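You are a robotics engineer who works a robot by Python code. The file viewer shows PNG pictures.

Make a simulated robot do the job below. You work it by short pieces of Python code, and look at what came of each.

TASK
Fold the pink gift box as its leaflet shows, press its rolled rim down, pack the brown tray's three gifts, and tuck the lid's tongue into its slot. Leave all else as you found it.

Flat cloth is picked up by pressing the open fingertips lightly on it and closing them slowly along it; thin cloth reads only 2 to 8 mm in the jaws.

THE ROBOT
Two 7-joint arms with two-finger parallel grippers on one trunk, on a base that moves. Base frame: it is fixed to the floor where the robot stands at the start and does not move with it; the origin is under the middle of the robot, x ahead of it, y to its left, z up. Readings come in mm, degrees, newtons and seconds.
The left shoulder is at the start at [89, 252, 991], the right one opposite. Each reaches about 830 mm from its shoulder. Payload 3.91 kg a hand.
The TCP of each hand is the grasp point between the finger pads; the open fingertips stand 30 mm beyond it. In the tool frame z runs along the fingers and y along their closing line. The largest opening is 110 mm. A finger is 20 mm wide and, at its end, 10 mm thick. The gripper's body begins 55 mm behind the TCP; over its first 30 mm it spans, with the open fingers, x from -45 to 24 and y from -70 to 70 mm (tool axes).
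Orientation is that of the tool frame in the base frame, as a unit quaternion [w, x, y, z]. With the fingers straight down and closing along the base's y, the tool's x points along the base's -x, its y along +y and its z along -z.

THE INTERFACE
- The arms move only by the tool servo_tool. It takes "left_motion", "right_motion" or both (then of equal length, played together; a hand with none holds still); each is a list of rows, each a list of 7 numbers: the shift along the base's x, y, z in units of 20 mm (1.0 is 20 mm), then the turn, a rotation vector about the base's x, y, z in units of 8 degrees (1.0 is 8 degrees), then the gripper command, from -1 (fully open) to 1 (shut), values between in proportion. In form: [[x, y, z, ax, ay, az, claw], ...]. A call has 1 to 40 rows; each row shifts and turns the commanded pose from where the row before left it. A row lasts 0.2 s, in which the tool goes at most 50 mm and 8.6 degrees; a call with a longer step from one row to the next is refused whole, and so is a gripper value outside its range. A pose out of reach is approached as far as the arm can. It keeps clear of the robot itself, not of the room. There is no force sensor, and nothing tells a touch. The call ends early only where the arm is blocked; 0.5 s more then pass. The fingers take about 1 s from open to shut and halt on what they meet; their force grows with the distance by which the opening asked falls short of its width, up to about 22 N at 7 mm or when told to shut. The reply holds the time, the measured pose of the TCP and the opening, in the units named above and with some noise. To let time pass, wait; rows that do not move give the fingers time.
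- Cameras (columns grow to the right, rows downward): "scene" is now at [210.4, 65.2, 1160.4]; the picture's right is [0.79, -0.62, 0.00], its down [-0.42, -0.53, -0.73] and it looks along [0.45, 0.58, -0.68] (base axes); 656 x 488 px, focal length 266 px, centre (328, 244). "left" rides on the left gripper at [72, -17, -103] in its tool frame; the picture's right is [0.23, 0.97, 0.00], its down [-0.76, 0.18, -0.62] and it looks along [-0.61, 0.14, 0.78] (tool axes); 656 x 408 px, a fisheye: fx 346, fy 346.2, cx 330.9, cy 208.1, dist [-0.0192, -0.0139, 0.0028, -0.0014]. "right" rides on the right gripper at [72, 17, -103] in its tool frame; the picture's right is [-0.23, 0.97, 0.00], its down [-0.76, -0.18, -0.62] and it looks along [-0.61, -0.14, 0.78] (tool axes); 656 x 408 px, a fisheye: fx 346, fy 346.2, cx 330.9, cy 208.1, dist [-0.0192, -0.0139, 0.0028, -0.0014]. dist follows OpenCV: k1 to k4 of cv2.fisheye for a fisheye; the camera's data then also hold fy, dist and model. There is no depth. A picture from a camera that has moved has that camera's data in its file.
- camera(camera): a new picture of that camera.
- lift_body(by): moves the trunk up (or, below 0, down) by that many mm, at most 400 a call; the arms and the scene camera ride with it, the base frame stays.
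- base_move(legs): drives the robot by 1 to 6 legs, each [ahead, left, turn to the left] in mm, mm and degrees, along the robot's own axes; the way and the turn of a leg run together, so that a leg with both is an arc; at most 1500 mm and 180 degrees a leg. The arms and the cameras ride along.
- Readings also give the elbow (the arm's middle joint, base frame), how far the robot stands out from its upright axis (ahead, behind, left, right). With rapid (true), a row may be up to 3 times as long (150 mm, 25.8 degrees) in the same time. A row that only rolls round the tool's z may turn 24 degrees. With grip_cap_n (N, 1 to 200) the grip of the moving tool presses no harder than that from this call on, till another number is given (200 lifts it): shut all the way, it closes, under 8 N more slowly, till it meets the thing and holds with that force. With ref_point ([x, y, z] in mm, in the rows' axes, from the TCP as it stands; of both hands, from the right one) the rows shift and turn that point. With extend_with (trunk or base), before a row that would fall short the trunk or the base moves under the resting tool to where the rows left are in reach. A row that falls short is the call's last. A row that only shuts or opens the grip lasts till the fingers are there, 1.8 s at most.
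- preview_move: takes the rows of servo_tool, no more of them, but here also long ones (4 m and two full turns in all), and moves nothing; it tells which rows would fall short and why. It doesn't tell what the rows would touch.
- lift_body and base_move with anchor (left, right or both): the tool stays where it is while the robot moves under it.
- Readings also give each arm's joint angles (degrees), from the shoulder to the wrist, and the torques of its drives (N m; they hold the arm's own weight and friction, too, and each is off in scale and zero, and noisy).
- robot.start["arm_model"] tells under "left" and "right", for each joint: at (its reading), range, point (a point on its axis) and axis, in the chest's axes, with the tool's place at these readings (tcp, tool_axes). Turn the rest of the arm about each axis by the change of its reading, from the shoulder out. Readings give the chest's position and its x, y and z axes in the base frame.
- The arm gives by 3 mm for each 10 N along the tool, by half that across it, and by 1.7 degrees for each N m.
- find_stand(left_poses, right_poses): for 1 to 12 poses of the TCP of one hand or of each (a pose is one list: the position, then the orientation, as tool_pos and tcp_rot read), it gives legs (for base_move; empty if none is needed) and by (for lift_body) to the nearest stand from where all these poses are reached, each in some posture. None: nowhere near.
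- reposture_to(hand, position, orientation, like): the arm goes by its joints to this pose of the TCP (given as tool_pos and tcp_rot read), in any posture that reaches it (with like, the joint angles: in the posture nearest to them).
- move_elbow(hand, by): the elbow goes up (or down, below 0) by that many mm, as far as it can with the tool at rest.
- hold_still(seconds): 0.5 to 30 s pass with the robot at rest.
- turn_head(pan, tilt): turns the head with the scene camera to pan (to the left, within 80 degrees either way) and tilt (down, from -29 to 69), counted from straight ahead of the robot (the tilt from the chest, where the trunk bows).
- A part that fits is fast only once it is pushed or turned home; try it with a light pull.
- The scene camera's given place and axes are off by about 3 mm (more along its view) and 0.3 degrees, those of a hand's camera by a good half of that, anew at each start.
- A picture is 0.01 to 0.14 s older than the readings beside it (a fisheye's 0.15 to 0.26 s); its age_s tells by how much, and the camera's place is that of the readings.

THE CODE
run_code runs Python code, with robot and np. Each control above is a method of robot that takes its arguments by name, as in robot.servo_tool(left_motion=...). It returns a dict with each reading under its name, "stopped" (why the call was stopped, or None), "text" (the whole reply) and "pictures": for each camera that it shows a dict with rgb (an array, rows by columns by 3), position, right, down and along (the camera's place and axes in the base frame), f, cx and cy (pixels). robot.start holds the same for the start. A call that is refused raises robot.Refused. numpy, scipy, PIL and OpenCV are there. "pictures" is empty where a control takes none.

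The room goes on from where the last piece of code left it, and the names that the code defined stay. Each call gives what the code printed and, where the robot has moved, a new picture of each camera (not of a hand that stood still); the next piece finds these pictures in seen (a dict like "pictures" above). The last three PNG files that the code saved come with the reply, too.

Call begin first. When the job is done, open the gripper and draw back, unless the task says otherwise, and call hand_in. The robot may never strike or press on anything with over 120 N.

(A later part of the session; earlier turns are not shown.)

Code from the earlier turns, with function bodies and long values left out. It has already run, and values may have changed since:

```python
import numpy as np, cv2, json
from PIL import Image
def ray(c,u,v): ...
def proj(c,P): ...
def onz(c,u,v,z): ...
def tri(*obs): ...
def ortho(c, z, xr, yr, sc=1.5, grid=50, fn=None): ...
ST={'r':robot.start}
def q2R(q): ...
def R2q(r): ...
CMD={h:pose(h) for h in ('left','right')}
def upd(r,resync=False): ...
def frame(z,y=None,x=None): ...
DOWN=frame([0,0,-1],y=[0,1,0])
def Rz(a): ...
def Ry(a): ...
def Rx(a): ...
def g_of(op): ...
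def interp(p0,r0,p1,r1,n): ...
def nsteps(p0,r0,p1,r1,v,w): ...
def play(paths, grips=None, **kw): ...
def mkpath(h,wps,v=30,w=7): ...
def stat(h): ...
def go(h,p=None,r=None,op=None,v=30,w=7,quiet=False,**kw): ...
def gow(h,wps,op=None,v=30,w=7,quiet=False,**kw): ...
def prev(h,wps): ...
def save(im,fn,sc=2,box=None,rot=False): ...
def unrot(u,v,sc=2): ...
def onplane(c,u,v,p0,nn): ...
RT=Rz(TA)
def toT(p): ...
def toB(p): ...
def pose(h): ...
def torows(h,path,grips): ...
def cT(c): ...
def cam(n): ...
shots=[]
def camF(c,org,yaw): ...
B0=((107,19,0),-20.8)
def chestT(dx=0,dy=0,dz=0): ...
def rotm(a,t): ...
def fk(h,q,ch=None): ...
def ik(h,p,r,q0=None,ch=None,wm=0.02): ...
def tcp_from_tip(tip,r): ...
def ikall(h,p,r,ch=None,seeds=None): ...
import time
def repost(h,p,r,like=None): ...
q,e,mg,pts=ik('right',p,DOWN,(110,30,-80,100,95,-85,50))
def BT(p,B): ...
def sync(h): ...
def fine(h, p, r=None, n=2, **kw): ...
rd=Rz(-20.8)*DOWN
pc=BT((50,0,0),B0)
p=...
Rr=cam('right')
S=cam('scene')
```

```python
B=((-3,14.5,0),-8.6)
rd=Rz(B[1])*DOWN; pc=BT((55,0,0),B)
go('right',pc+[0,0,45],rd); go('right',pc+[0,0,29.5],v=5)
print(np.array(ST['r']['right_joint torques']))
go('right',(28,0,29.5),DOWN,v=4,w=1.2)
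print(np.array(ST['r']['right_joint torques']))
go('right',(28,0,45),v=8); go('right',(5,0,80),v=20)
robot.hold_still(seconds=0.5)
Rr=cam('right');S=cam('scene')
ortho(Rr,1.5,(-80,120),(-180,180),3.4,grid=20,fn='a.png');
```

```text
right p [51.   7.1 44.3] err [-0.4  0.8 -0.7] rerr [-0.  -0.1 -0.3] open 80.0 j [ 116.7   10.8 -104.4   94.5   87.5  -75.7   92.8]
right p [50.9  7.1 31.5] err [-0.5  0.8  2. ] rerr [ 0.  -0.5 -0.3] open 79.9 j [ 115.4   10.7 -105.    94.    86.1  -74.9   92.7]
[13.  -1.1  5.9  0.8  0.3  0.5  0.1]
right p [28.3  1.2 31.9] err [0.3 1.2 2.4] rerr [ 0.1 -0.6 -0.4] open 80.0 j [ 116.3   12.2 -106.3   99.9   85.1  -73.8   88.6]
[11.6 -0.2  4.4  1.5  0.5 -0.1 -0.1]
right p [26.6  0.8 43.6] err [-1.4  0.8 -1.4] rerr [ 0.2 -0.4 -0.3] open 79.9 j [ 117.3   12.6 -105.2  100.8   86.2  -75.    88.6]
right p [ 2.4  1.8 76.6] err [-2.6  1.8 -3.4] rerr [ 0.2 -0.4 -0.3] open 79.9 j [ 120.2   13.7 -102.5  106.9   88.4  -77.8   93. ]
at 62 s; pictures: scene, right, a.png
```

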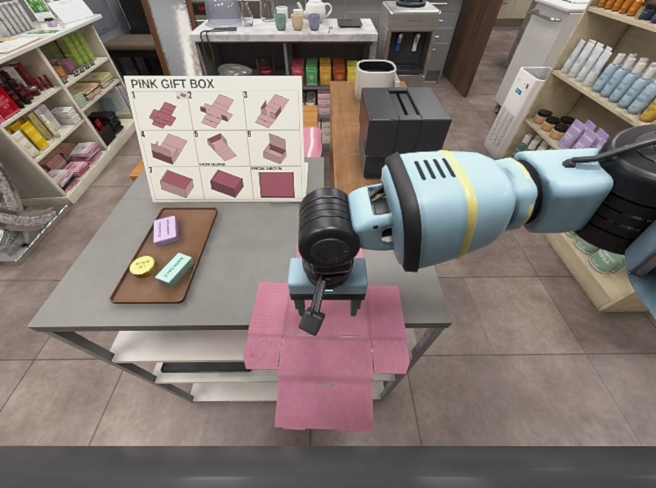

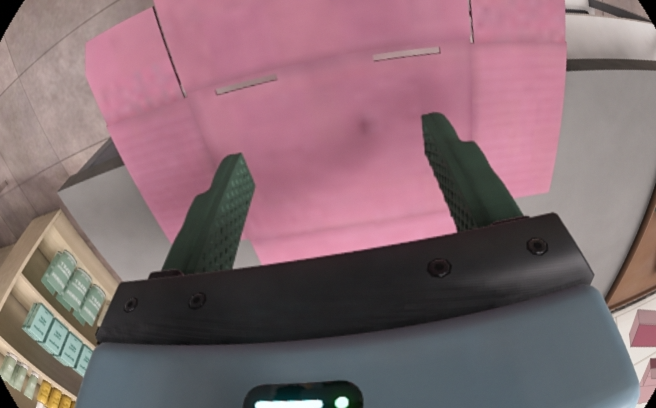

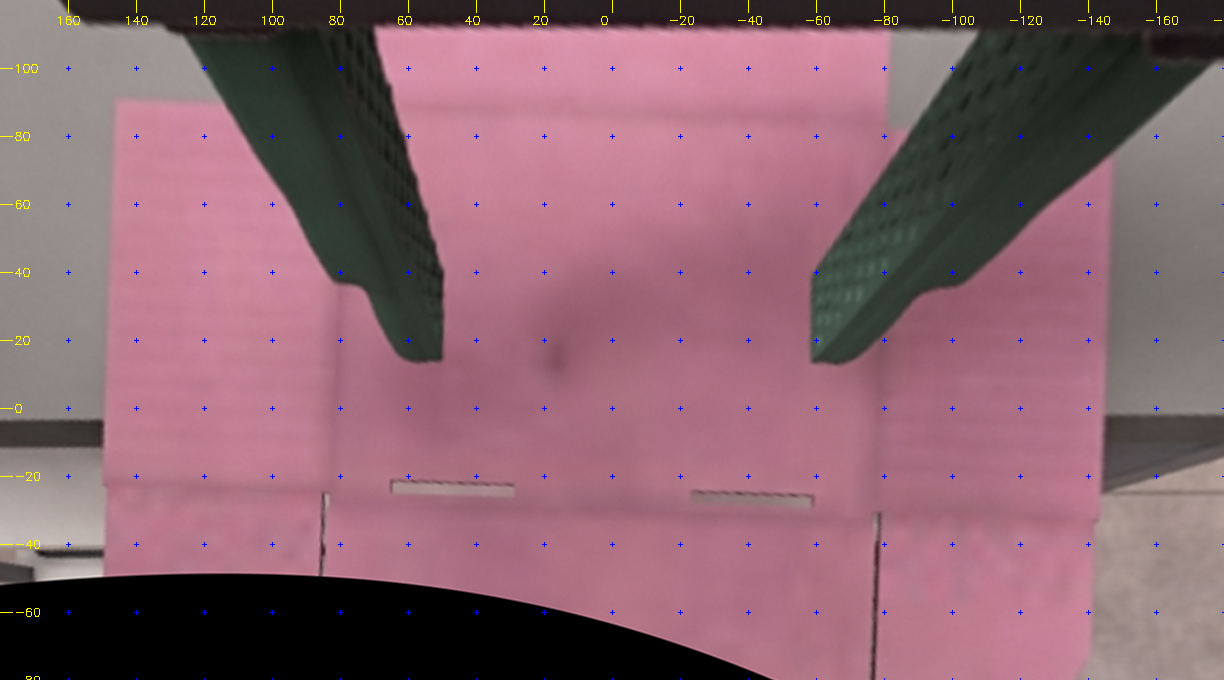

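```python
def panels(B,A):
    a=lambda k:np.radians(A.get(k,0)); P={}
    P['floor']=np.array([[-3.5,-80,0],[117,-80,0],[117,80,0],[-3.5,80,0]],float)
    for s_,n in((1,'L'),(-1,'R')):
        t=a('s'+n);u=np.array([0,s_*np.cos(t),np.sin(t)]);nn=np.array([0,-s_*np.sin(t),np.cos(t)]);ex=np.array([1.,0,0]);o=np.array([-1.5,s_*80,0])
        P['side'+n]=np.array([o,o+117*ex,o+117*ex+67*u,o+67*u])
        e=a('e'+n);w=-np.cos(e)*ex+np.sin(e)*nn
        P['ear'+n]=np.array([o+2*u,o+66*u,o+66*u+39*w,o+56*u+59*w,o+2*u+59*w])
    def strip(o,t,sg,prof):
        d=np.array([sg*np.cos(t),0,np.sin(t)]);return np.array([o+l*d+[0,y,0] for l,y in prof]),d
    o=np.array([-3.5,0,0]);t=a('f');P['front'],d=strip(o,t,-1,[(0,-81),(67.5,-81),(67.5,81),(0,81)]);o=o+67.5*d
    t+=a('r1');P['rim'],d=strip(o,t,-1,[(0,-78),(5,-78),(5,78),(0,78)]);o=o+5*d
    t+=a('r2');P['inner'],d=strip(o,t,-1,[(0,-78),(65,-75),(65,-61),(67,-59),(67,-29),(65,-27),(65,27),(67,29),(67,59),(65,61),(65,75),(0,78)])
    o=np.array([117.,0,0]);t=a('b');P['back'],d=strip(o,t,1,[(0,-80),(62.5,-80),(62.5,80),(0,80)]);o=o+62.5*d
    t+=a('l');P['lid'],d=strip(o,t,1,[(0,-77),(111.5,-77),(111.5,-14),(115.5,-12),(115.5,12),(111.5,14),(111.5,77),(0,77)])
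    return {k:BT(v+[0,0,1.2],B) for k,v in P.items()}
def overlay(c,B,A,fn=None,sc=2,box=None,rot=False,extra=()):
    im=cv2.resize(c['rgb'],None,fx=sc,fy=sc,interpolation=cv2.INTER_CUBIC)
    for k,v in panels(B,A).items():
        for i in range(len(v)):
            seg=np.linspace(v[i],v[(i+1)%len(v)],12)
            if (((seg-c['position'])@c['along'])<3).any(): continue
            uv=(proj(c,seg)*sc*16).astype(np.int32)
            cv2.polylines(im,[uv],False,(0,255,255),1,cv2.LINE_AA,4)
    for p in extra:
        uv=proj(c,p)*sc; cv2.drawMarker(im,(int(uv[0]),int(uv[1])),(255,255,0),cv2.MARKER_CROSS,9,1)
    if box: im=im[int(box[1]*sc):int(box[3]*sc),int(box[0]*sc):int(box[2]*sc)]
    if rot: im=im[::-1,::-1]
    if fn: Image.fromarray(np.ascontiguousarray(im)).save(fn)
    return im
def handboxes(h,op):
    cy=-19 if h=='left' else 19
    bx={'body':([-45,-70,-85],[24,70,-55]),'house':([-45,-62,-135],[30,62,-85]),'wrist':([-48,-48,-240],[48,48,-135]),'cam':([58,cy-22,-138],[103,cy+22,-88]),'cable':([40,cy-8,-190],[95,cy+8,-138])}
    for s_,n in((1,'+'),(-1,'-')):
        ys=sorted([s_*op/2,s_*(op/2+10)]);bx['tip'+n]=([-10,ys[0],3],[10,ys[1],30])
        ys=sorted([s_*op/2,s_*(op/2+17)]);bx['fin'+n]=([-11,ys[0],-55],[11,ys[1],3])
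    return {k:(np.array(a,float),np.array(b,float)) for k,(a,b) in bx.items()}
def boxpts(lo,hi,st=8):
    ax=[np.linspace(lo[i],hi[i],max(2,int((hi[i]-lo[i])/st)+1)) for i in range(3)]
    G=np.stack(np.meshgrid(*ax,indexing='ij'),-1).reshape(-1,3)
    return G[(np.isclose(G,lo)|np.isclose(G,hi)).any(1)]
def sdbox(P,lo,hi):
    q=np.maximum(lo-P,P-hi);return np.linalg.norm(np.maximum(q,0),axis=1)+np.minimum(q.max(1),0)
def handdist(h,p,r,op,P):
    Q=r.inv().apply(P-p);return {k:float(sdbox(Q,lo,hi).min()) for k,(lo,hi) in handboxes(h,op).items()}
def handpts(h,p,r,op): return {k:r.apply(boxpts(lo,hi))+p for k,(lo,hi) in handboxes(h,op).items()}
def polypts(v,n=22):
    out=[]
    for i in range(1,len(v)-1):
        a_,b_=np.meshgrid(np.linspace(0,1,n),np.linspace(0,1,n));m=(a_+b_)<=1.0001
        out.append(v[0]+a_[m][:,None]*(v[i]-v[0])+b_[m][:,None]*(v[i+1]-v[0]))
    return np.concatenate(out)
OBST={'table':([-2.5,-237,-30],[378,585,0]),'tray':([48,296,0],[340,460,14]),'leaflet':([358,60,0],[560,500,320]),'till':([520,-300,-100],[800,-60,150])}
def check(h,p,r,op,B,A,other=None,thr=12):
    p=np.array(p,float);out=[]
    for k,v in panels(B,A).items():
        d=handdist(h,p,r,op,polypts(v));kk=min(d,key=d.get)
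        if d[kk]<thr: out.append('%s~%s %.1f'%(k,kk,d[kk]))
    hp=handpts(h,p,r,op)
    for n,(lo,hi) in OBST.items():
        d={k:sdbox(v,np.array(lo),np.array(hi)).min() for k,v in hp.items()};kk=min(d,key=d.get)
        if d[kk]<thr: out.append('%s~%s %.1f'%(n,kk,d[kk]))
    if other:
        oh='left' if h=='right' else 'right'
        d=handdist(oh,np.array(other[0],float),other[1],other[2],np.concatenate(list(hp.values())));kk=min(d,key=d.get)
        out.append('OTHER %s %.0f'%(kk,d[kk]))
    return out
B=((-26.5,2.8,0),-1.9);A={}
go('right',(20,-150,150),DOWN)
r=upd(robot.base_move(legs=[[-100,0,0]]),True);print(r['robot x, y, heading'],toT(r['chest position']))
stat('left');stat('right')
S=cam('scene');overlay(S,B,A,'a.png',4,(200,150,480,400));
```

```text
right p [  17.  -150.2  146.7] err [-3.  -0.2 -3.3] rerr [ 0.3 -0.4 -0.2] open 79.9 j [ 127.8   40.4 -100.3  119.6   94.8  -82.8   78. ]
[-147.1, 224.8, 17.2] [-459.9    4.4  336.6]
left p [-173.9  455.   399.6] err [0. 0. 0.] rerr [0. 0. 0.] open 109.9 j [  43.5  120.6    9.1  108.7  127.5 -102.9   21.4]
right p [ -79.9 -149.   148.3] err [0. 0. 0.] rerr [0. 0. 0.] open 79.9 j [ 127.9   40.3 -100.3  119.6   94.8  -82.9   78.1]
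at 65 s; pictures: scene, right, left, a.png
```

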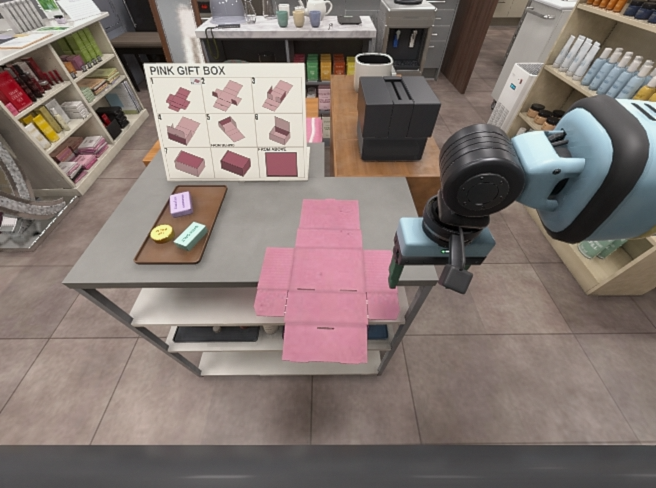

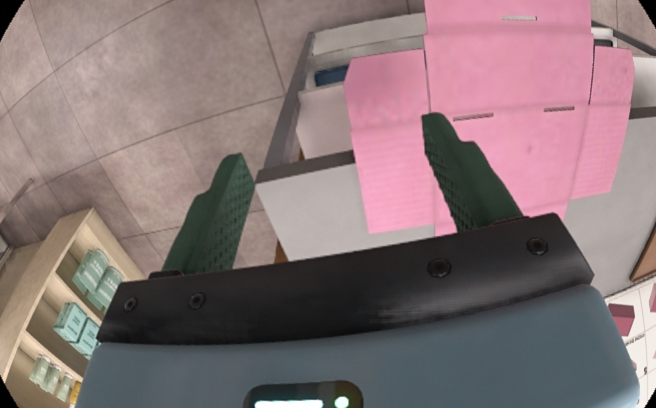

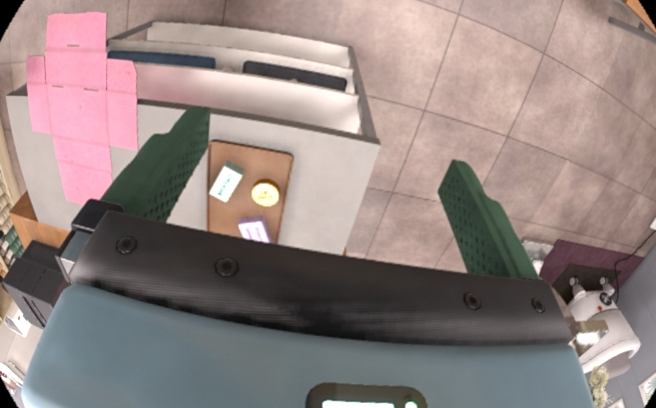

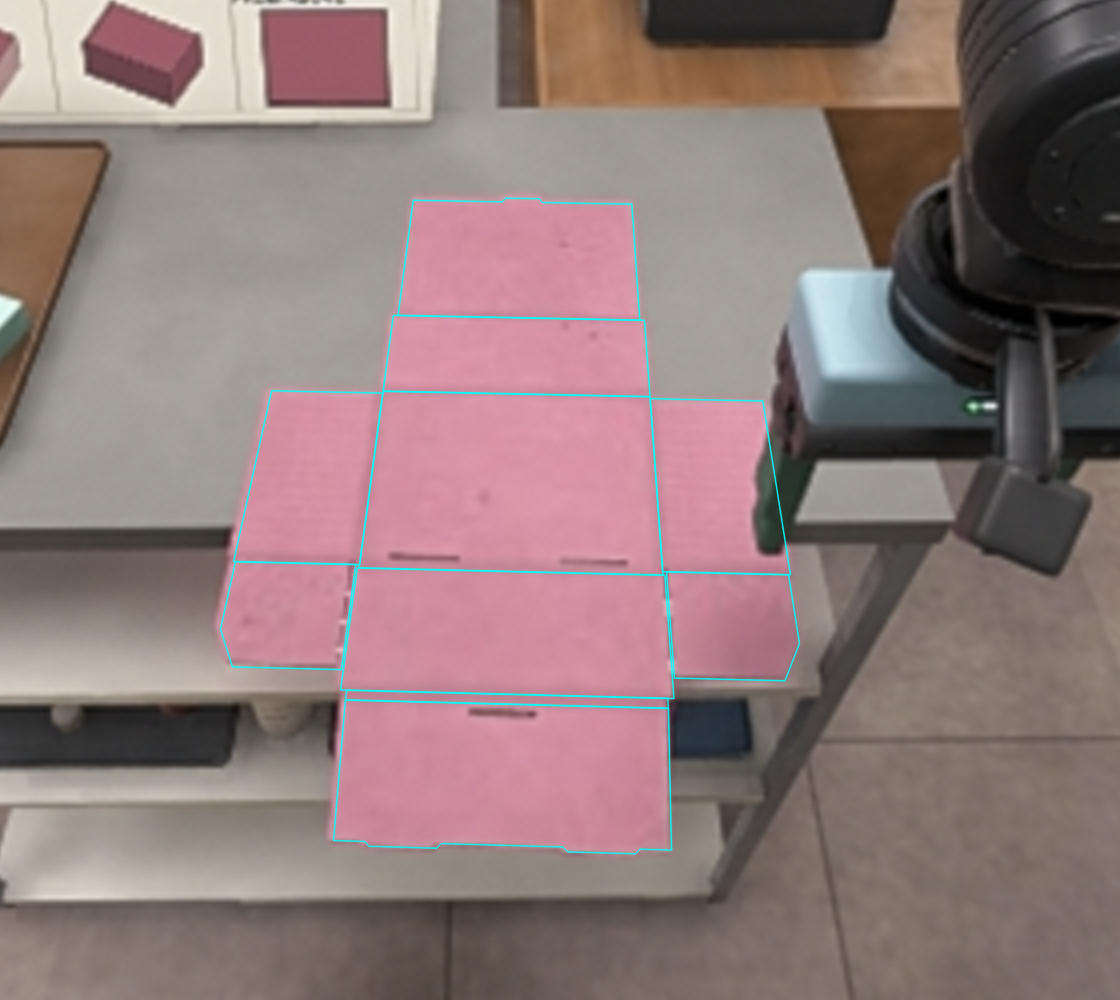

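```python
def RB(r,B): return Rz(B[1])*r
def earpath(s_,B,thetas,al=45,s0=17,yy=112,L=59):
    r=Ry(-al)*DOWN; z=r.apply([0,0,1]); x=r.apply([1,0,0]); out=[]
    tc=90-al
    for th in thetas:
        d=np.array([-np.cos(np.radians(th)),0,np.sin(np.radians(th))])
        U=np.array([-1.5,s_*yy,0.3])+(L*d+s0*z if th<=tc else (L-s0)*d)
        out.append((BT(U+10*x-30*z,B),RB(r,B)))
    return out
holdL=(BT((60,22,31.7),B),RB(Rz(-90)*DOWN,B),60)
print(check('left',*holdL,B,{'sR':90,'eR':90}))
for th in(0,30,60,90,120):
    p,r=earpath(-1,B,[th])[0]
    q,e,mg,pts=ik('right',p,r,(90,35,-80,125,20,-90,85))
    print(th,p,check('right',p,r,0,B,{'eR':th},holdL),q.round(0),round(e,1))
q,e,mg,pts=ik('left',holdL[0],holdL[1],(110,10,-90,80,85,-80,-20));print(q,e,mg,pts[3])
prev('left',[((-60,250,220),Rz(-45)*DOWN),(holdL[0]+[0,0,90],holdL[1]),(holdL[0],holdL[1])]);
p0,r0=earpath(-1,B,[0])[0]
prev('right',[(p0+[-30,-30,100],r0),(p0+[-30,0,-5],r0),(p0,r0)]+earpath(-1,B,[45,90,120]));
```

```text
['floor~tip+ 0.5', 'table~tip+ 1.7']
0 [-106.9 -106.6    2.4] ['earR~tip+ 0.6', 'OTHER body 77'] [ 52.  30. -68. 132.  -9. -98.  71.] 0.0
30 [ -99.  -106.9   31.9] ['earR~tip+ 0.6', 'OTHER body 69'] [  91.   33. -101.  135.   13. -100.  102.] 0.0
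60 [ -81.  -107.5   50.8] ['earR~tip- 0.5', 'OTHER body 52'] [ 101.   32. -105.  134.   20.  -97.  107.] 0.0
90 [ -60.  -108.2   56.4] ['earR~tip- 0.1', 'OTHER body 35'] [ 101.   33. -103.  131.   22.  -94.  104.] 0.0
120 [ -39.  -108.8   50.8] ['earR~tip- -0.2', 'OTHER body 20'] [ 98.  34. -99. 128.  21. -92.  99.] 0.0
[109.6  11.  -96.9  76.6  84.3 -80.  -25. ] 0.003824850990629919 33.99396865400679 [-112.   288.8  277.8]
left hand would fall short: row 11, 12, 13, 15 (row 11: joint 2 at its end (1 is at the shoulder); short by 41.0 mm and 7.0 degrees; another posture of the arm reaches the last pose; with extend_with the robot looks for a place from which the rows are in reach)
right hand would fall short: row 5, 6 (row 5: joint 4 at its end (1 is at the shoulder); short by 12.0 mm and 7.0 degrees; another posture of the arm reaches the last pose; with extend_with the robot looks for a place from which the rows are in reach)
at 65 s; pictures: scene
```

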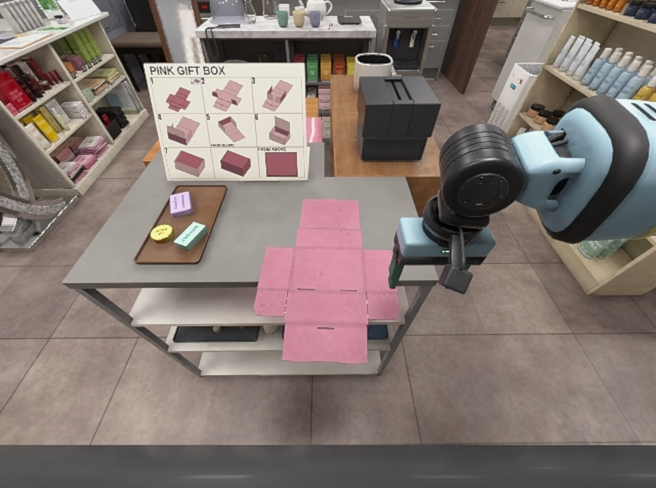

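```python
ph=holdL[0]+[-30,60,190]
q,e,mg,pts=ik('left',ph,holdL[1],(110,10,-90,80,85,-80,-20));print(q,e,mg,pts[3])
repost('left',ph,holdL[1],q)
prev('left',[(holdL[0]+[0,0,90],holdL[1]),(holdL[0],holdL[1])]);
prev('right',[((-50,-200,100),Ry(-20)*DOWN),(p0+[0,-80,30],r0),(p0+[0,-80,-10],r0),(p0+[0,0,-10],r0),(p0,r0)]+earpath(-1,B,[45,90,120]));
```

```text
[133.5  23.3 -97.   92.8 104.5 -88.7 -23.1] 0.0040795583377914455 26.25053936841813 [-134.   358.8  410.8]
left p [  3.9  82.4 222.6] err [0. 0. 0.] rerr [0. 0. 0.] open 109.9 j [130.1  23.6 -93.2  93.1 101.7 -91.1 -22.5]
every row is in reach
every row is in reach
at 71 s; pictures: scene, left
```

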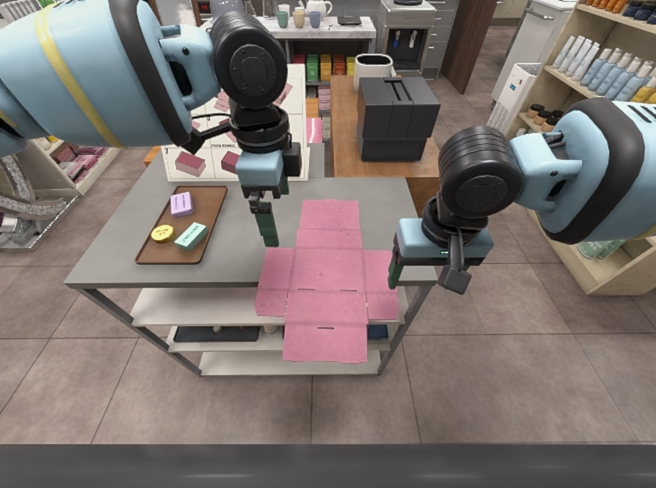

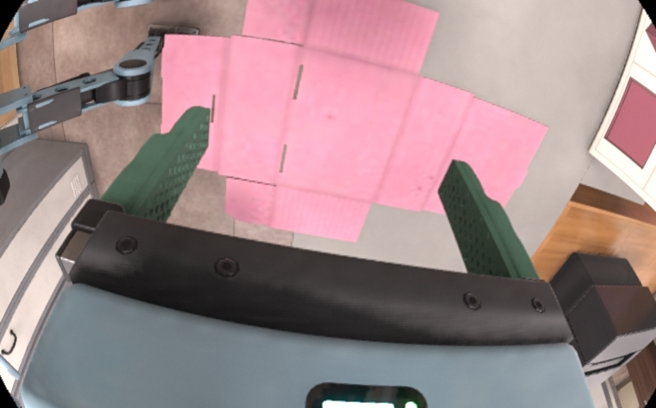

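```python
def tq(h): return np.array(ST['r'][h+'_joint torques'])
def jac(h):
    q=np.array(ST['r'][h+'_joint angles']);J=np.zeros((3,7));ch=chestT();p0_=fk(h,q,ch)[0]
    for i in range(7):
        d=np.zeros(7);d[i]=0.1;J[:,i]=(fk(h,q+d,ch)[0]-p0_)/np.radians(0.1)/1000
    return J
def force(h,t0):
    J=jac(h);return np.linalg.lstsq(J.T,tq(h)-t0,rcond=None)[0]   # force of the hand on the world
def press(h,p,r=None,F=7,d=(0,0,-1),pre=6,mx=6,step=1):
    d=np.array(d,float);p=np.array(p,float)
    go(h,p-d*(pre+4),r,v=15,quiet=True);go(h,p-d*pre,v=3,quiet=True);t0=tq(h)
    for s_ in np.arange(-pre+2,mx+.1,step):
        go(h,p+d*s_,quiet=True);f=force(h,t0)
        if f@d>F: break
    print('press',h,'depth',s_,'force',f);stat(h)
go('right',(-50,-200,100),Ry(-20)*DOWN,op=0)
holdL=(BT((68,24,31.7),B),RB(Rz(-90)*DOWN,B),56)
go('left',holdL[0]+[0,0,60],holdL[1],op=56)
press('left',holdL[0])
gow('right',[(p0+[0,-80,30],r0),(p0+[0,-80,-10],r0)],v=20)
robot.hold_still(seconds=0.5)
overlay(cam('right'),B,A,'a.png',2,(0,0,656,270),rot=True);
```

```text
right p [ -47.8 -198.1   99.5] err [ 2.2  1.9 -0.5] rerr [-0.  -0.3 -0.2] open 0.0 j [ 122.9   49.8 -106.6  127.4   64.9  -74.5   82.3]
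left p [40.8 24.2 90.9] err [-1.5 -0.3 -0.8] rerr [ 0.4  0.2 -0.1] open 56.3 j [ 118.5   10.9 -100.1   77.2   93.2  -81.   -25.9]
press left depth 3.0 force [-0.2  0.6 -7.4]
left p [41.9 24.9 32.1] err [-0.3  0.4  3.4] rerr [0.3 0.  0.3] open 56.3 j [ 112.5    9.8 -101.8   74.    88.6  -76.8  -26.4]
right p [-108.9 -186.8   -6. ] err [-1.9 -0.2  1.6] rerr [ 0.  -0.1 -0. ] open 0.0 j [ 101.4   44.9 -121.7  137.     5.2  -86.6  112.7]
at 81 s; pictures: scene, right, left, a.png
```

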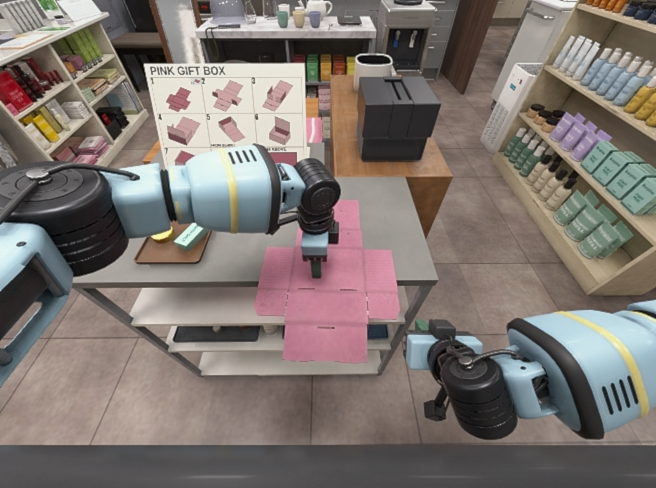

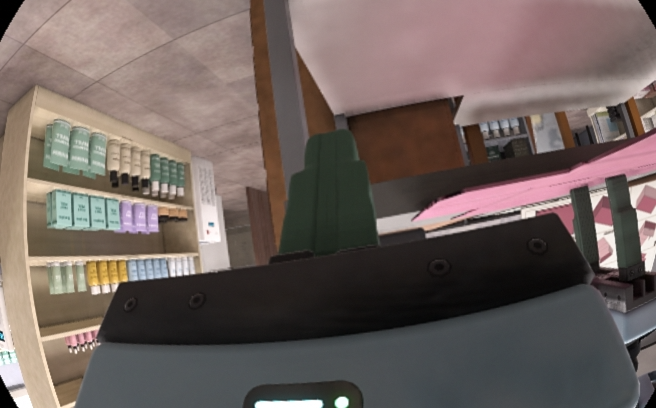

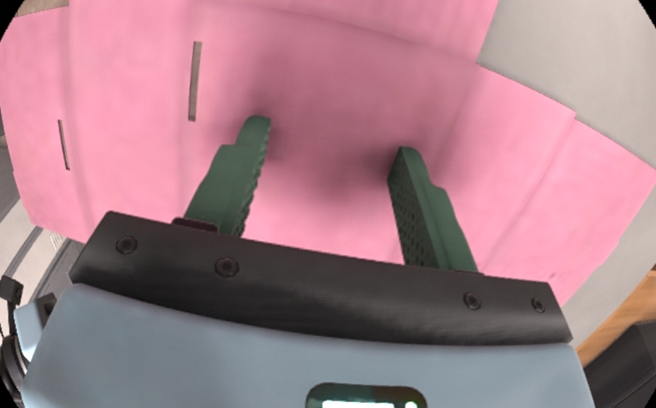

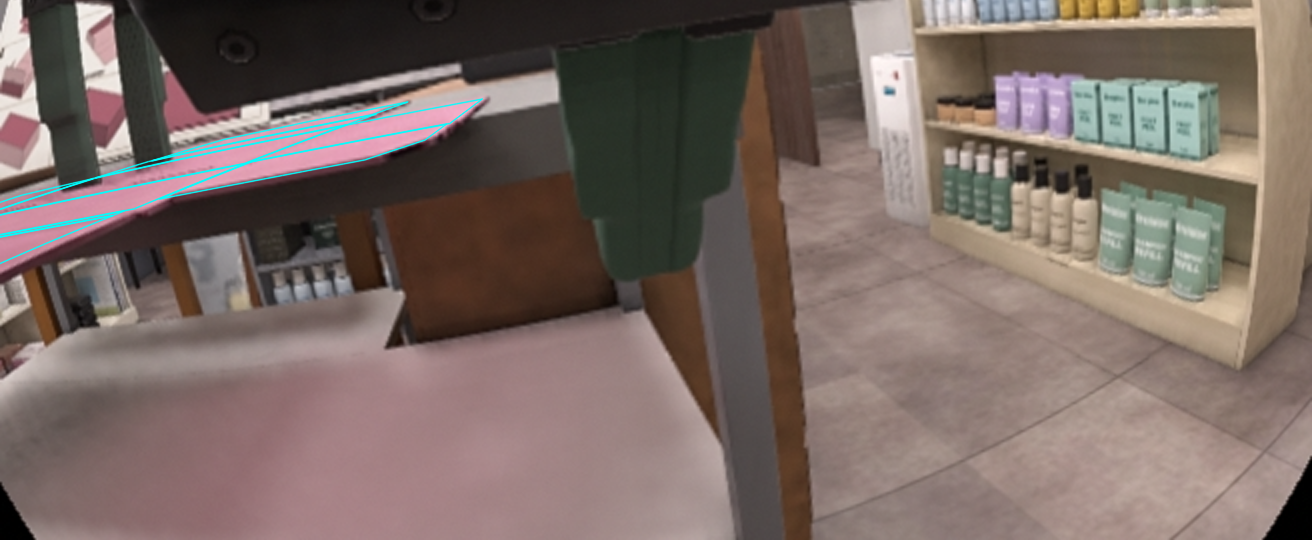

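```python
gow('right',[(p0+[0,0,-10],r0),(p0,r0,5)],v=15)
play({'right':earpath(-1,B,np.arange(5,96,5))});stat('right')
Sa=cam('scene');Ra=cam('right')
pe,_=CMD['right']
go('right',pe+[-50,0,5],v=8);robot.hold_still(seconds=1)
Sb=cam('scene');Rb=cam('right')
overlay(Ra,B,{'eR':95},'a.png',2,(0,0,656,270),rot=True);
overlay(Rb,B,{'eR':80},'b.png',2,(0,0,656,270),rot=True);
overlay(Sb,B,{'eR':80},'c.png',5,(240,190,440,380));
```

```text
right p [-106.3 -107.4    2.2] err [ 0.6 -0.8 -0.2] rerr [-0.  -0.1 -0.2] open 0.0 j [  99.4   29.4 -115.3  132.4   13.2  -96.2  114.9]
right p [ -56.9 -107.7   58. ] err [-0.6  0.6  1.7] rerr [-0.  -0.1 -0.2] open 0.0 j [ 106.5   32.1 -107.9  130.8   23.6  -91.6  107.9]
right p [-106.8 -108.5   62.2] err [-0.5 -0.3  0.9] rerr [ 0.  -0.1 -0. ] open 0.0 j [ 104.2   30.8 -109.1  138.9   21.4 -100.6  112.4]
at 91 s; pictures: scene, right, a.png, b.png, c.png
```

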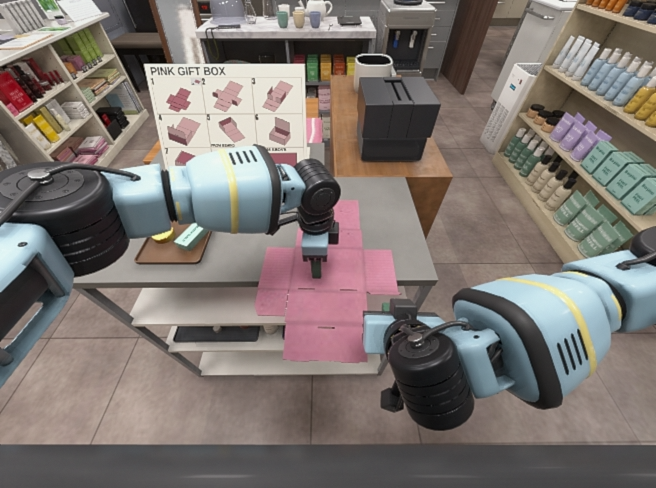

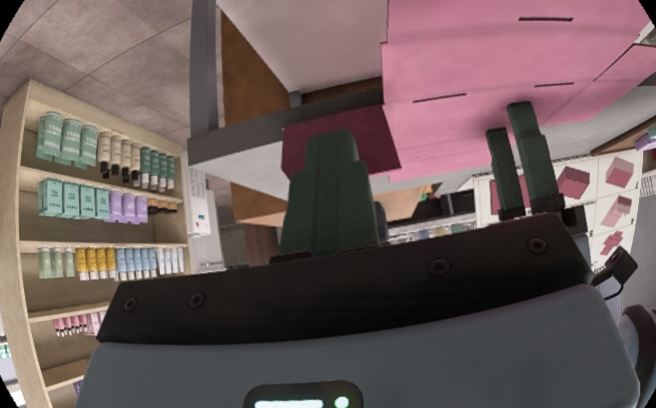

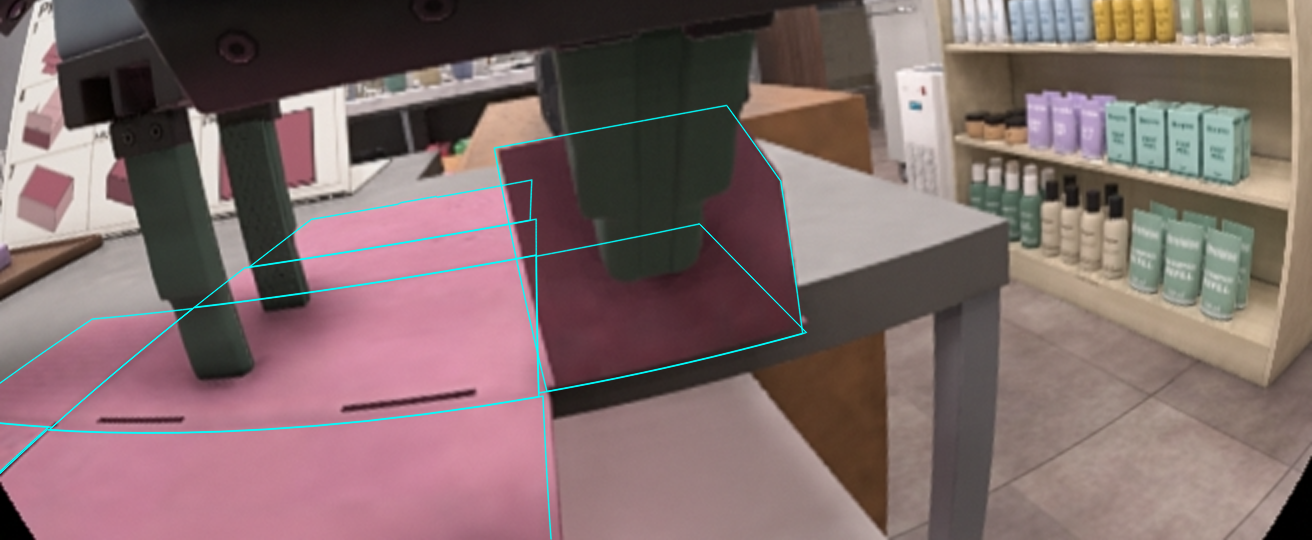

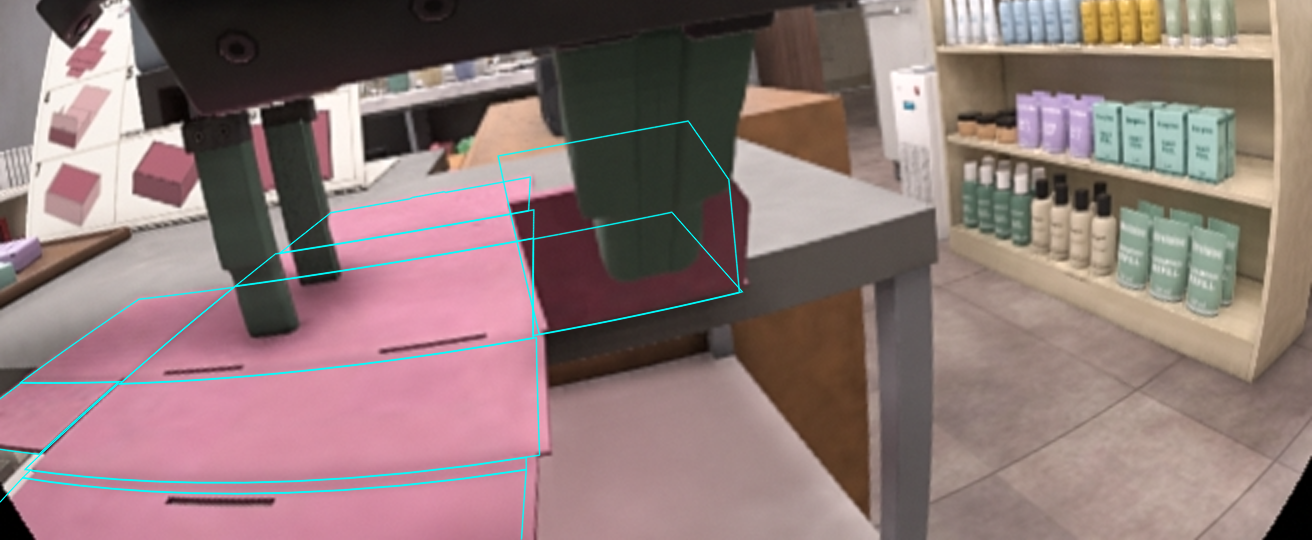

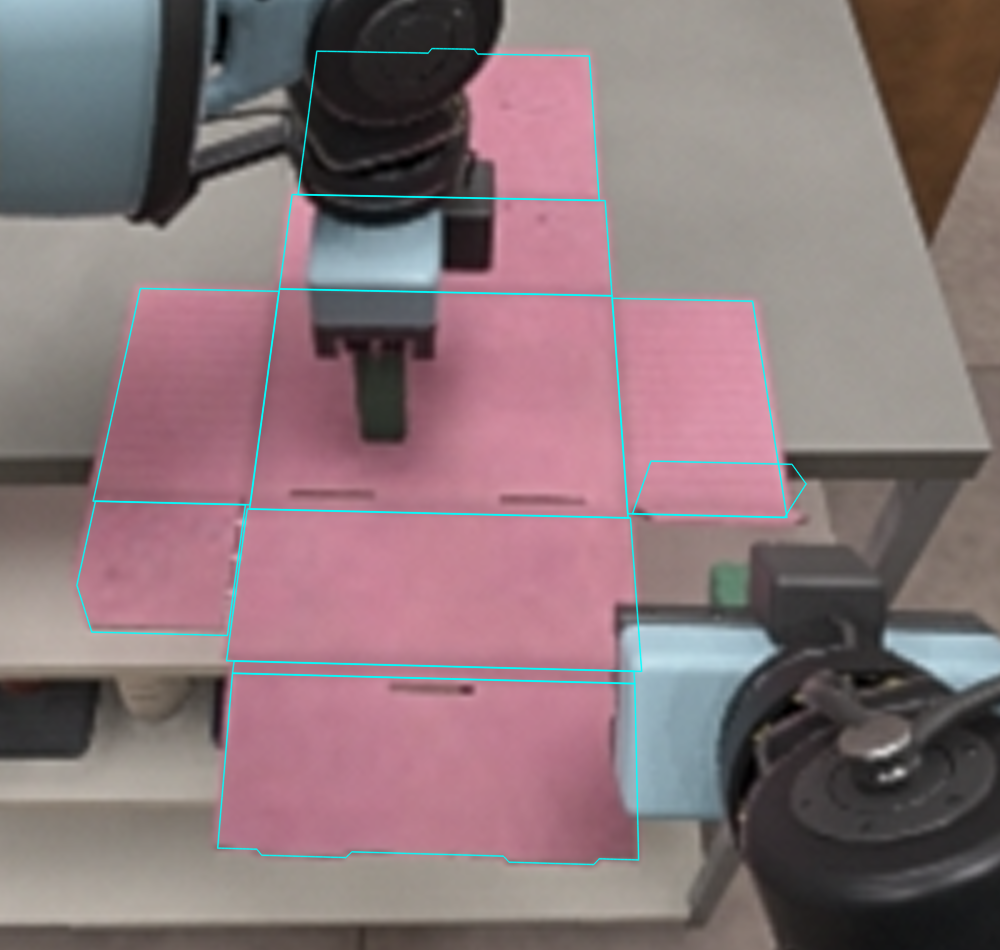

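```python
def pix(u,v,sc=2,box=(0,0,656,270),rot=True):
    return (box[2]-u/sc,box[3]-v/sc) if rot else (box[0]+u/sc,box[1]+v/sc)
def fitang(c,uv,B,A,key,panel,idx,rng=(0,180)):
    ts=np.arange(rng[0],rng[1],0.5);e=[np.linalg.norm(proj(c,panels(B,{**A,key:t})[panel][idx])-np.array(uv)) for t in ts]
    i=int(np.argmin(e));return ts[i],round(e[i],1)
print(fitang(Rb,pix(510,203),B,{},'eR','earR',4))
robot.hold_still(seconds=10);Rc=cam('right')
go('right',pe,v=8);robot.hold_still(seconds=15)
go('right',pe+[-50,0,5],v=8);robot.hold_still(seconds=1)
Rd=cam('right')
overlay(Rc,B,{'eR':58},'a.png',4,(230,80,460,230),rot=True);
overlay(Rd,B,{'eR':58},'b.png',4,(230,80,460,230),rot=True);
```

```text
(np.float64(56.5), np.float64(4.8))
right p [ -56.1 -105.9   57.3] err [0.3 2.4 1. ] rerr [-0.  -0.1 -0.2] open 0.0 j [ 107.1   31.8 -108.2  130.8   24.   -91.7  108.4]
right p [-105.4 -108.1   61.2] err [ 0.9  0.1 -0.1] rerr [ 0.  -0.1 -0. ] open 0.0 j [ 104.6   30.6 -109.4  138.9   21.5 -100.6  112.7]
at 120 s; pictures: scene, a.png, b.png
```

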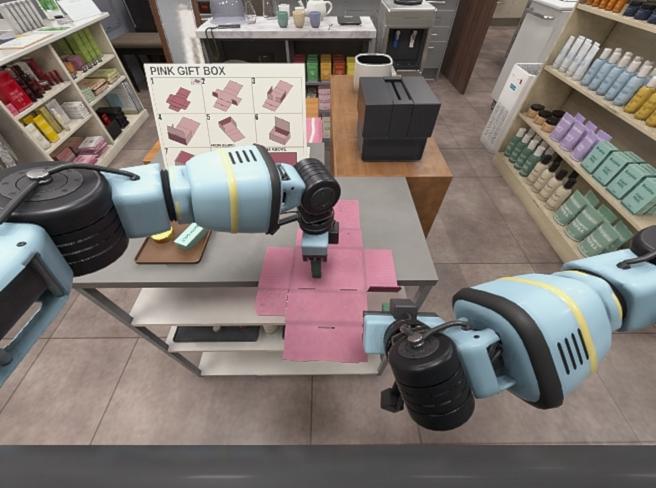

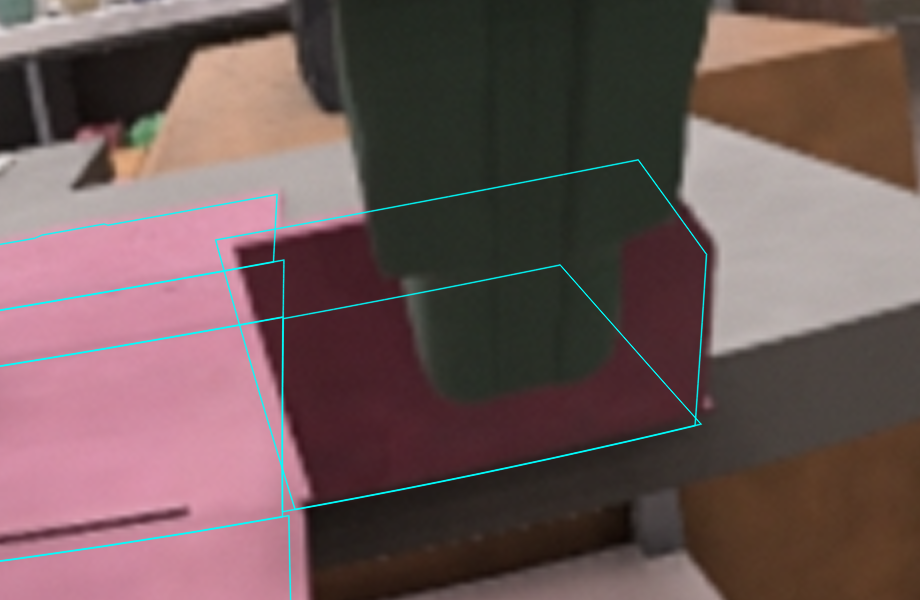

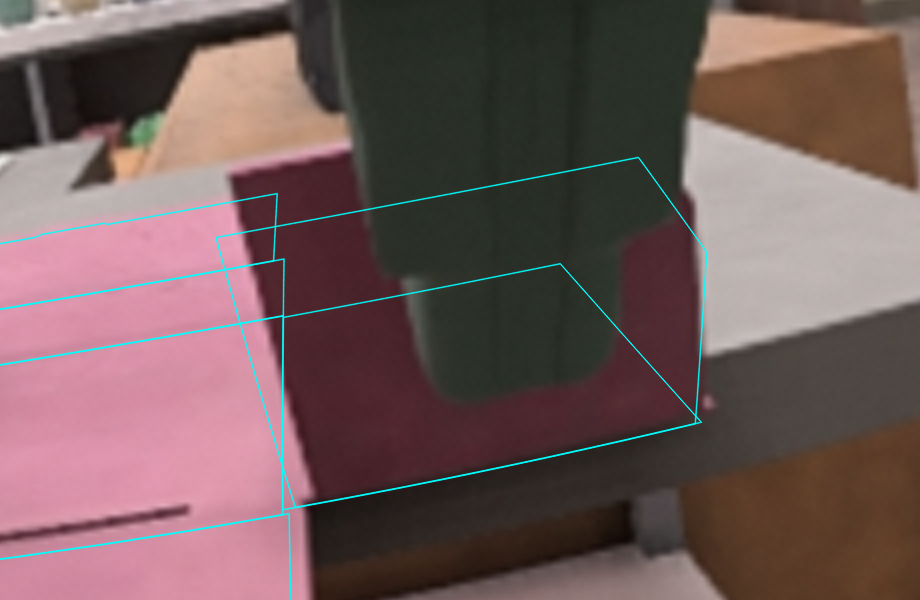

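```python
BX=(230,80,460,230)
print(fitang(Rc,pix(234,246,4,BX),B,{},'eR','earR',4),fitang(Rd,pix(232,174,4,BX),B,{},'eR','earR',4))
t0=time.time()
go('right',pe,v=8);robot.hold_still(seconds=30);robot.hold_still(seconds=30)
go('right',pe+[-50,0,5],v=8);robot.hold_still(seconds=1)
Re=cam('right');robot.hold_still(seconds=20);Rf=cam('right')
print(time.time()-t0)
overlay(Re,B,{'eR':85},'a.png',4,BX,rot=True);
overlay(Rf,B,{'eR':85},'b.png',4,BX,rot=True);
```

```text
(np.float64(57.0), np.float64(4.4)) (np.float64(125.5), np.float64(1.8))
right p [ -55.4 -109.1   57.9] err [ 0.9 -0.9  1.6] rerr [ 0.  -0.1 -0. ] open 0.0 j [ 106.4   32.2 -107.6  130.9   23.7  -91.8  107.7]
right p [-106.8 -107.5   61.6] err [-0.4  0.8  0.3] rerr [ 0.1 -0.3  0.1] open 0.0 j [ 105.1   30.6 -109.8  138.8   21.7 -100.1  113.1]
81.74458265304565
at 205 s; pictures: scene, a.png, b.png
```

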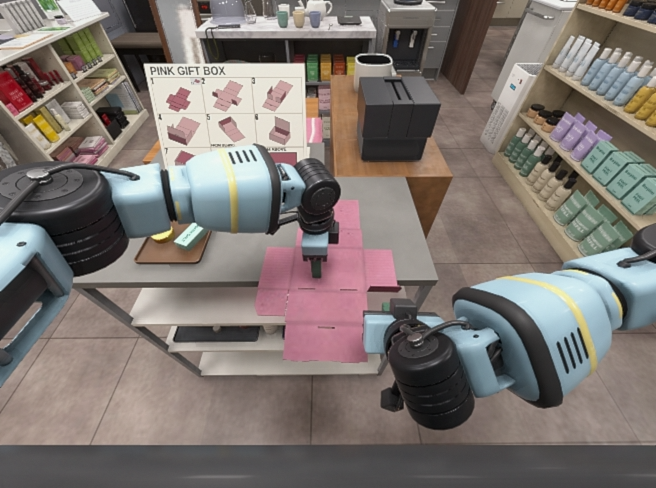

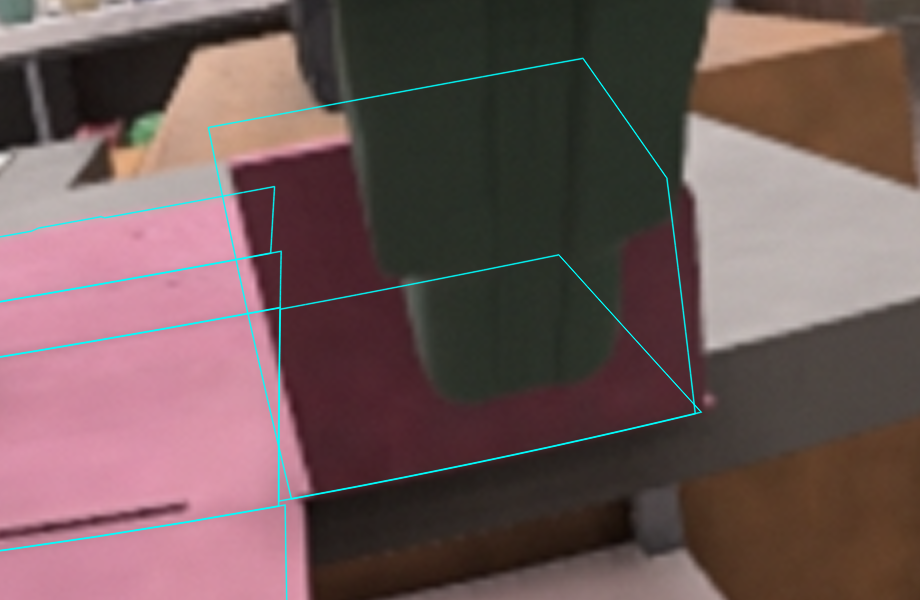

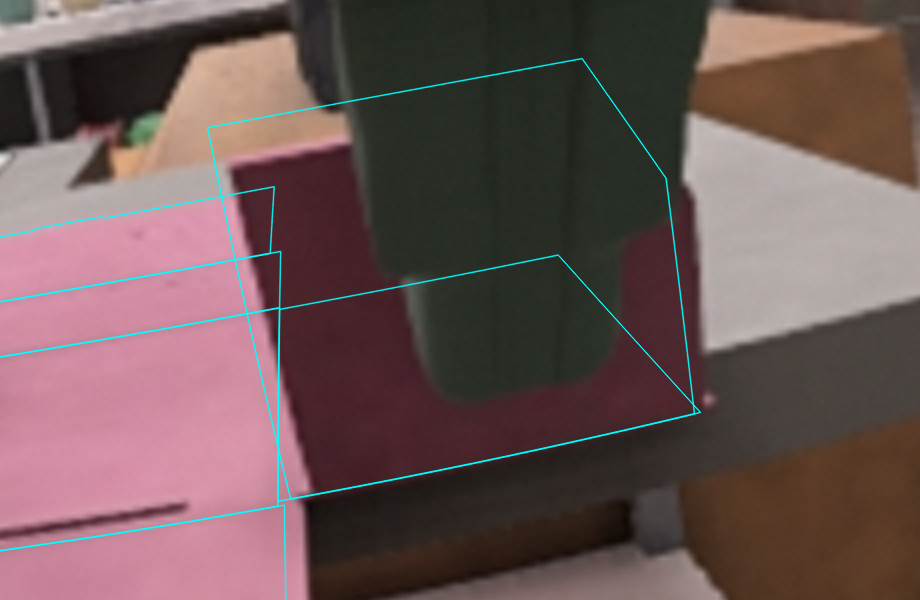

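```python
def profile(c,Bf,p0_,p1_,width,z=1.7,n=None):
    p0_=np.array(p0_,float);p1_=np.array(p1_,float);L=np.linalg.norm(p1_-p0_);d=(p1_-p0_)/L;nn=np.array([-d[1],d[0]])
    s_=np.arange(0,L,0.1);w=np.linspace(-width/2,width/2,41)
    P=p0_+s_[:,None,None]*d+w[None,:,None]*nn
    P=np.concatenate([P,np.full(P.shape[:2]+(1,),z)],-1)
    uv=(proj(c,BT(P.reshape(-1,3),Bf)).reshape(len(s_),len(w),2)-0.5).astype(np.float32)
    im=cv2.remap(c['rgb'].astype(np.float32),uv[...,0],uv[...,1],cv2.INTER_CUBIC)
    return p0_+s_[:,None]*d,im.mean(1)
def edge(c,Bf,p0_,p1_,width=12):
    P,v=profile(c,Bf,p0_,p1_,width);g=v[:,0]-v[:,1];g=np.gradient(cv2.GaussianBlur(g[:,None],(1,11),2)[:,0]);i=np.argmax(np.abs(g[5:-5]))+5;return P[i].round(1)
def ridge(c,Bf,p0_,p1_,width=30):
    P,v=profile(c,Bf,p0_,p1_,width);g=v.sum(1);g=g-np.linspace(g[:10].mean(),g[-10:].mean(),len(g));w=np.maximum(-g-0.4*(-g).max(),0);return ((P*w[:,None]).sum(0)/w.sum()).round(1)
c=shots[2]
print('shot2 side creases',ridge(c,B0,(70,70),(70,90)),ridge(c,B0,(60,-70),(60,-90)))
print('side outer',edge(c,B0,(70,140),(70,155)),edge(c,B0,(70,-140),(70,-155)))
print('side rear',edge(c,B0,(108,130),(122,130)),edge(c,B0,(108,-130),(122,-130)),'back crease',ridge(c,B0,(105,0),(127,0),60))
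print('lid crease',ridge(c,B0,(168,-20),(190,-20),30))
c=shots[3]
print('shot3 back w',edge(c,B0,(150,73),(150,88)),edge(c,B0,(150,-73),(150,-88)),'lid w',edge(c,B0,(270,70),(270,84)),edge(c,B0,(195,-70),(195,-84)))
print('lid crease',ridge(c,B0,(168,10),(190,10),60),'lid end',edge(c,B0,(285,-50),(298,-50)),edge(c,B0,(285,40),(298,40)),'tongue',edge(c,B0,(290,0),(302,0)))
print('side rear',edge(c,B0,(110,138),(122,138),6),edge(c,B0,(110,-138),(122,-138),6))
c=shots[1]
print('shot1 front crease',ridge(c,B0,(-14,0),(7,0),30),'rim',ridge(c,B0,(-85,45),(-62,45),30),'side creases',ridge(c,B0,(30,70),(30,90),16),ridge(c,B0,(60,-70),(60,-90),16))
print('front w',edge(c,B0,(-66,75),(-66,88),5),edge(c,B0,(-66,-75),(-66,-88),5),'side outer',edge(c,B0,(8,140),(8,155)),edge(c,B0,(8,-140),(8,-155)))
ortho(camF(shots[2],*B0),1.7,(20,200),(-170,170),3.6,grid=20,fn='a.png');
```

```text
shot2 side creases [70.  79.9] [ 60.  -78.3]
side outer [ 70.  148.1] [  70.  -144.5]
side rear [118.9 130. ] [ 114.5 -130. ] back crease [116.3   0. ]
lid crease [183.9 -20. ]
shot3 back w [150.   80.8] [150.  -79.3] lid w [270.   77.7] [195.  -75.7]
lid crease [179.9  10. ] lid end [291.1 -50. ] [291.4  40. ] tongue [295.   0.]
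side rear [115.5 138. ] [ 116.1 -138. ]
shot1 front crease [-3.3  0. ] rim [-73.  45.] side creases [30.  79.6] [ 60.  -79.4]
front w [-66.   81.3] [-66.  -80.3] side outer [  8.  147.9] [   8.  -145.9]
at 205 s; pictures: a.png
```

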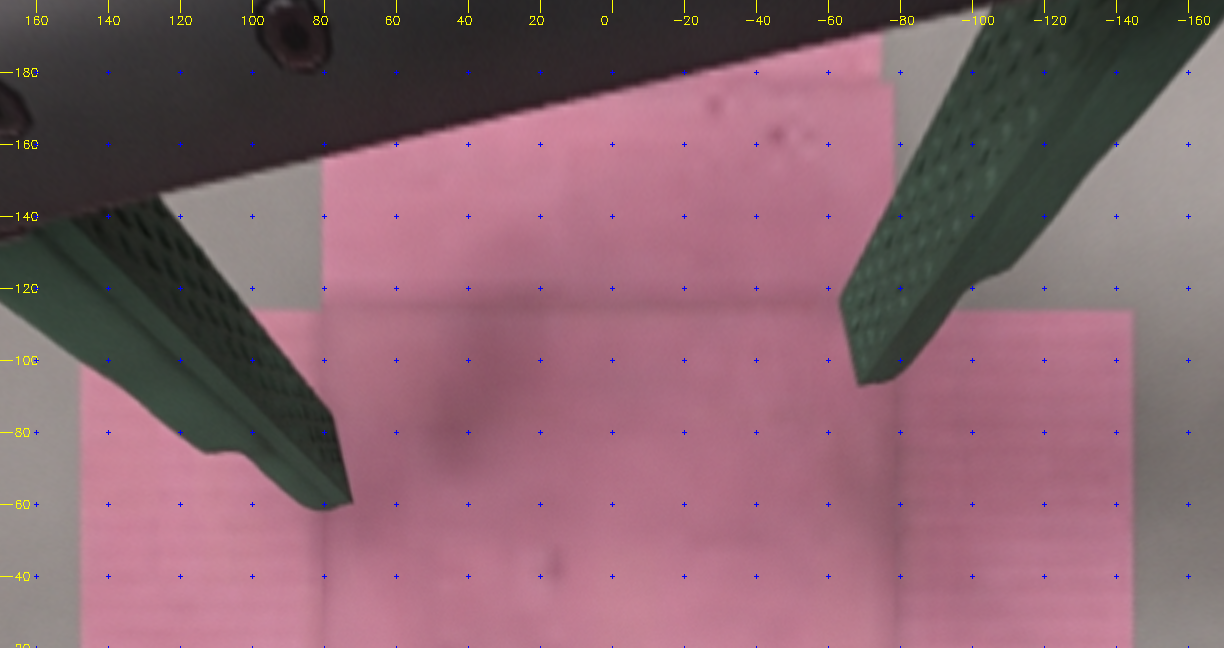

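```python
B=((-26.5,1.5,0),-1.9);A={'eR':72}
go('left',CMD['left'][0]+[0,0,20],v=5,quiet=True)
gow('left',[(CMD['left'][0]+[0,20,90],None),((-20,200,130),Rz(-40)*DOWN)])
holdR=(BT((68,-24,31.7),B),RB(Rz(90)*DOWN,B),56)
wR=[((-80,-130,120),Ry(-30)*DOWN),((-10,-90,140),Rz(40)*DOWN),(holdR[0]+[0,0,90],holdR[1])]
prev('right',wR+[(holdR[0],holdR[1])]);
p0,r0=earpath(1,B,[0])[0]
wL=[((-50,200,100),Ry(-20)*DOWN),(p0+[0,80,30],r0),(p0+[0,80,-10],r0),(p0+[0,0,-10],r0)]
prev('left',wL+[(p0,r0)]+earpath(1,B,[45,95]));
print(check('right',*holdR,B,{'eR':72,'sL':96,'eL':72}))
```

```text
left p [-19.7 202.1 129.6] err [ 0.3  2.1 -0.4] rerr [-0.1  0.5  0.3] open 56.3 j [ 123.2   43.5 -100.2  107.4   92.9  -83.    24. ]
every row is in reach
every row is in reach
['floor~tip+ 0.5', 'back~tip- 11.0', 'table~tip+ 1.7']
at 209 s; pictures: scene, left
```

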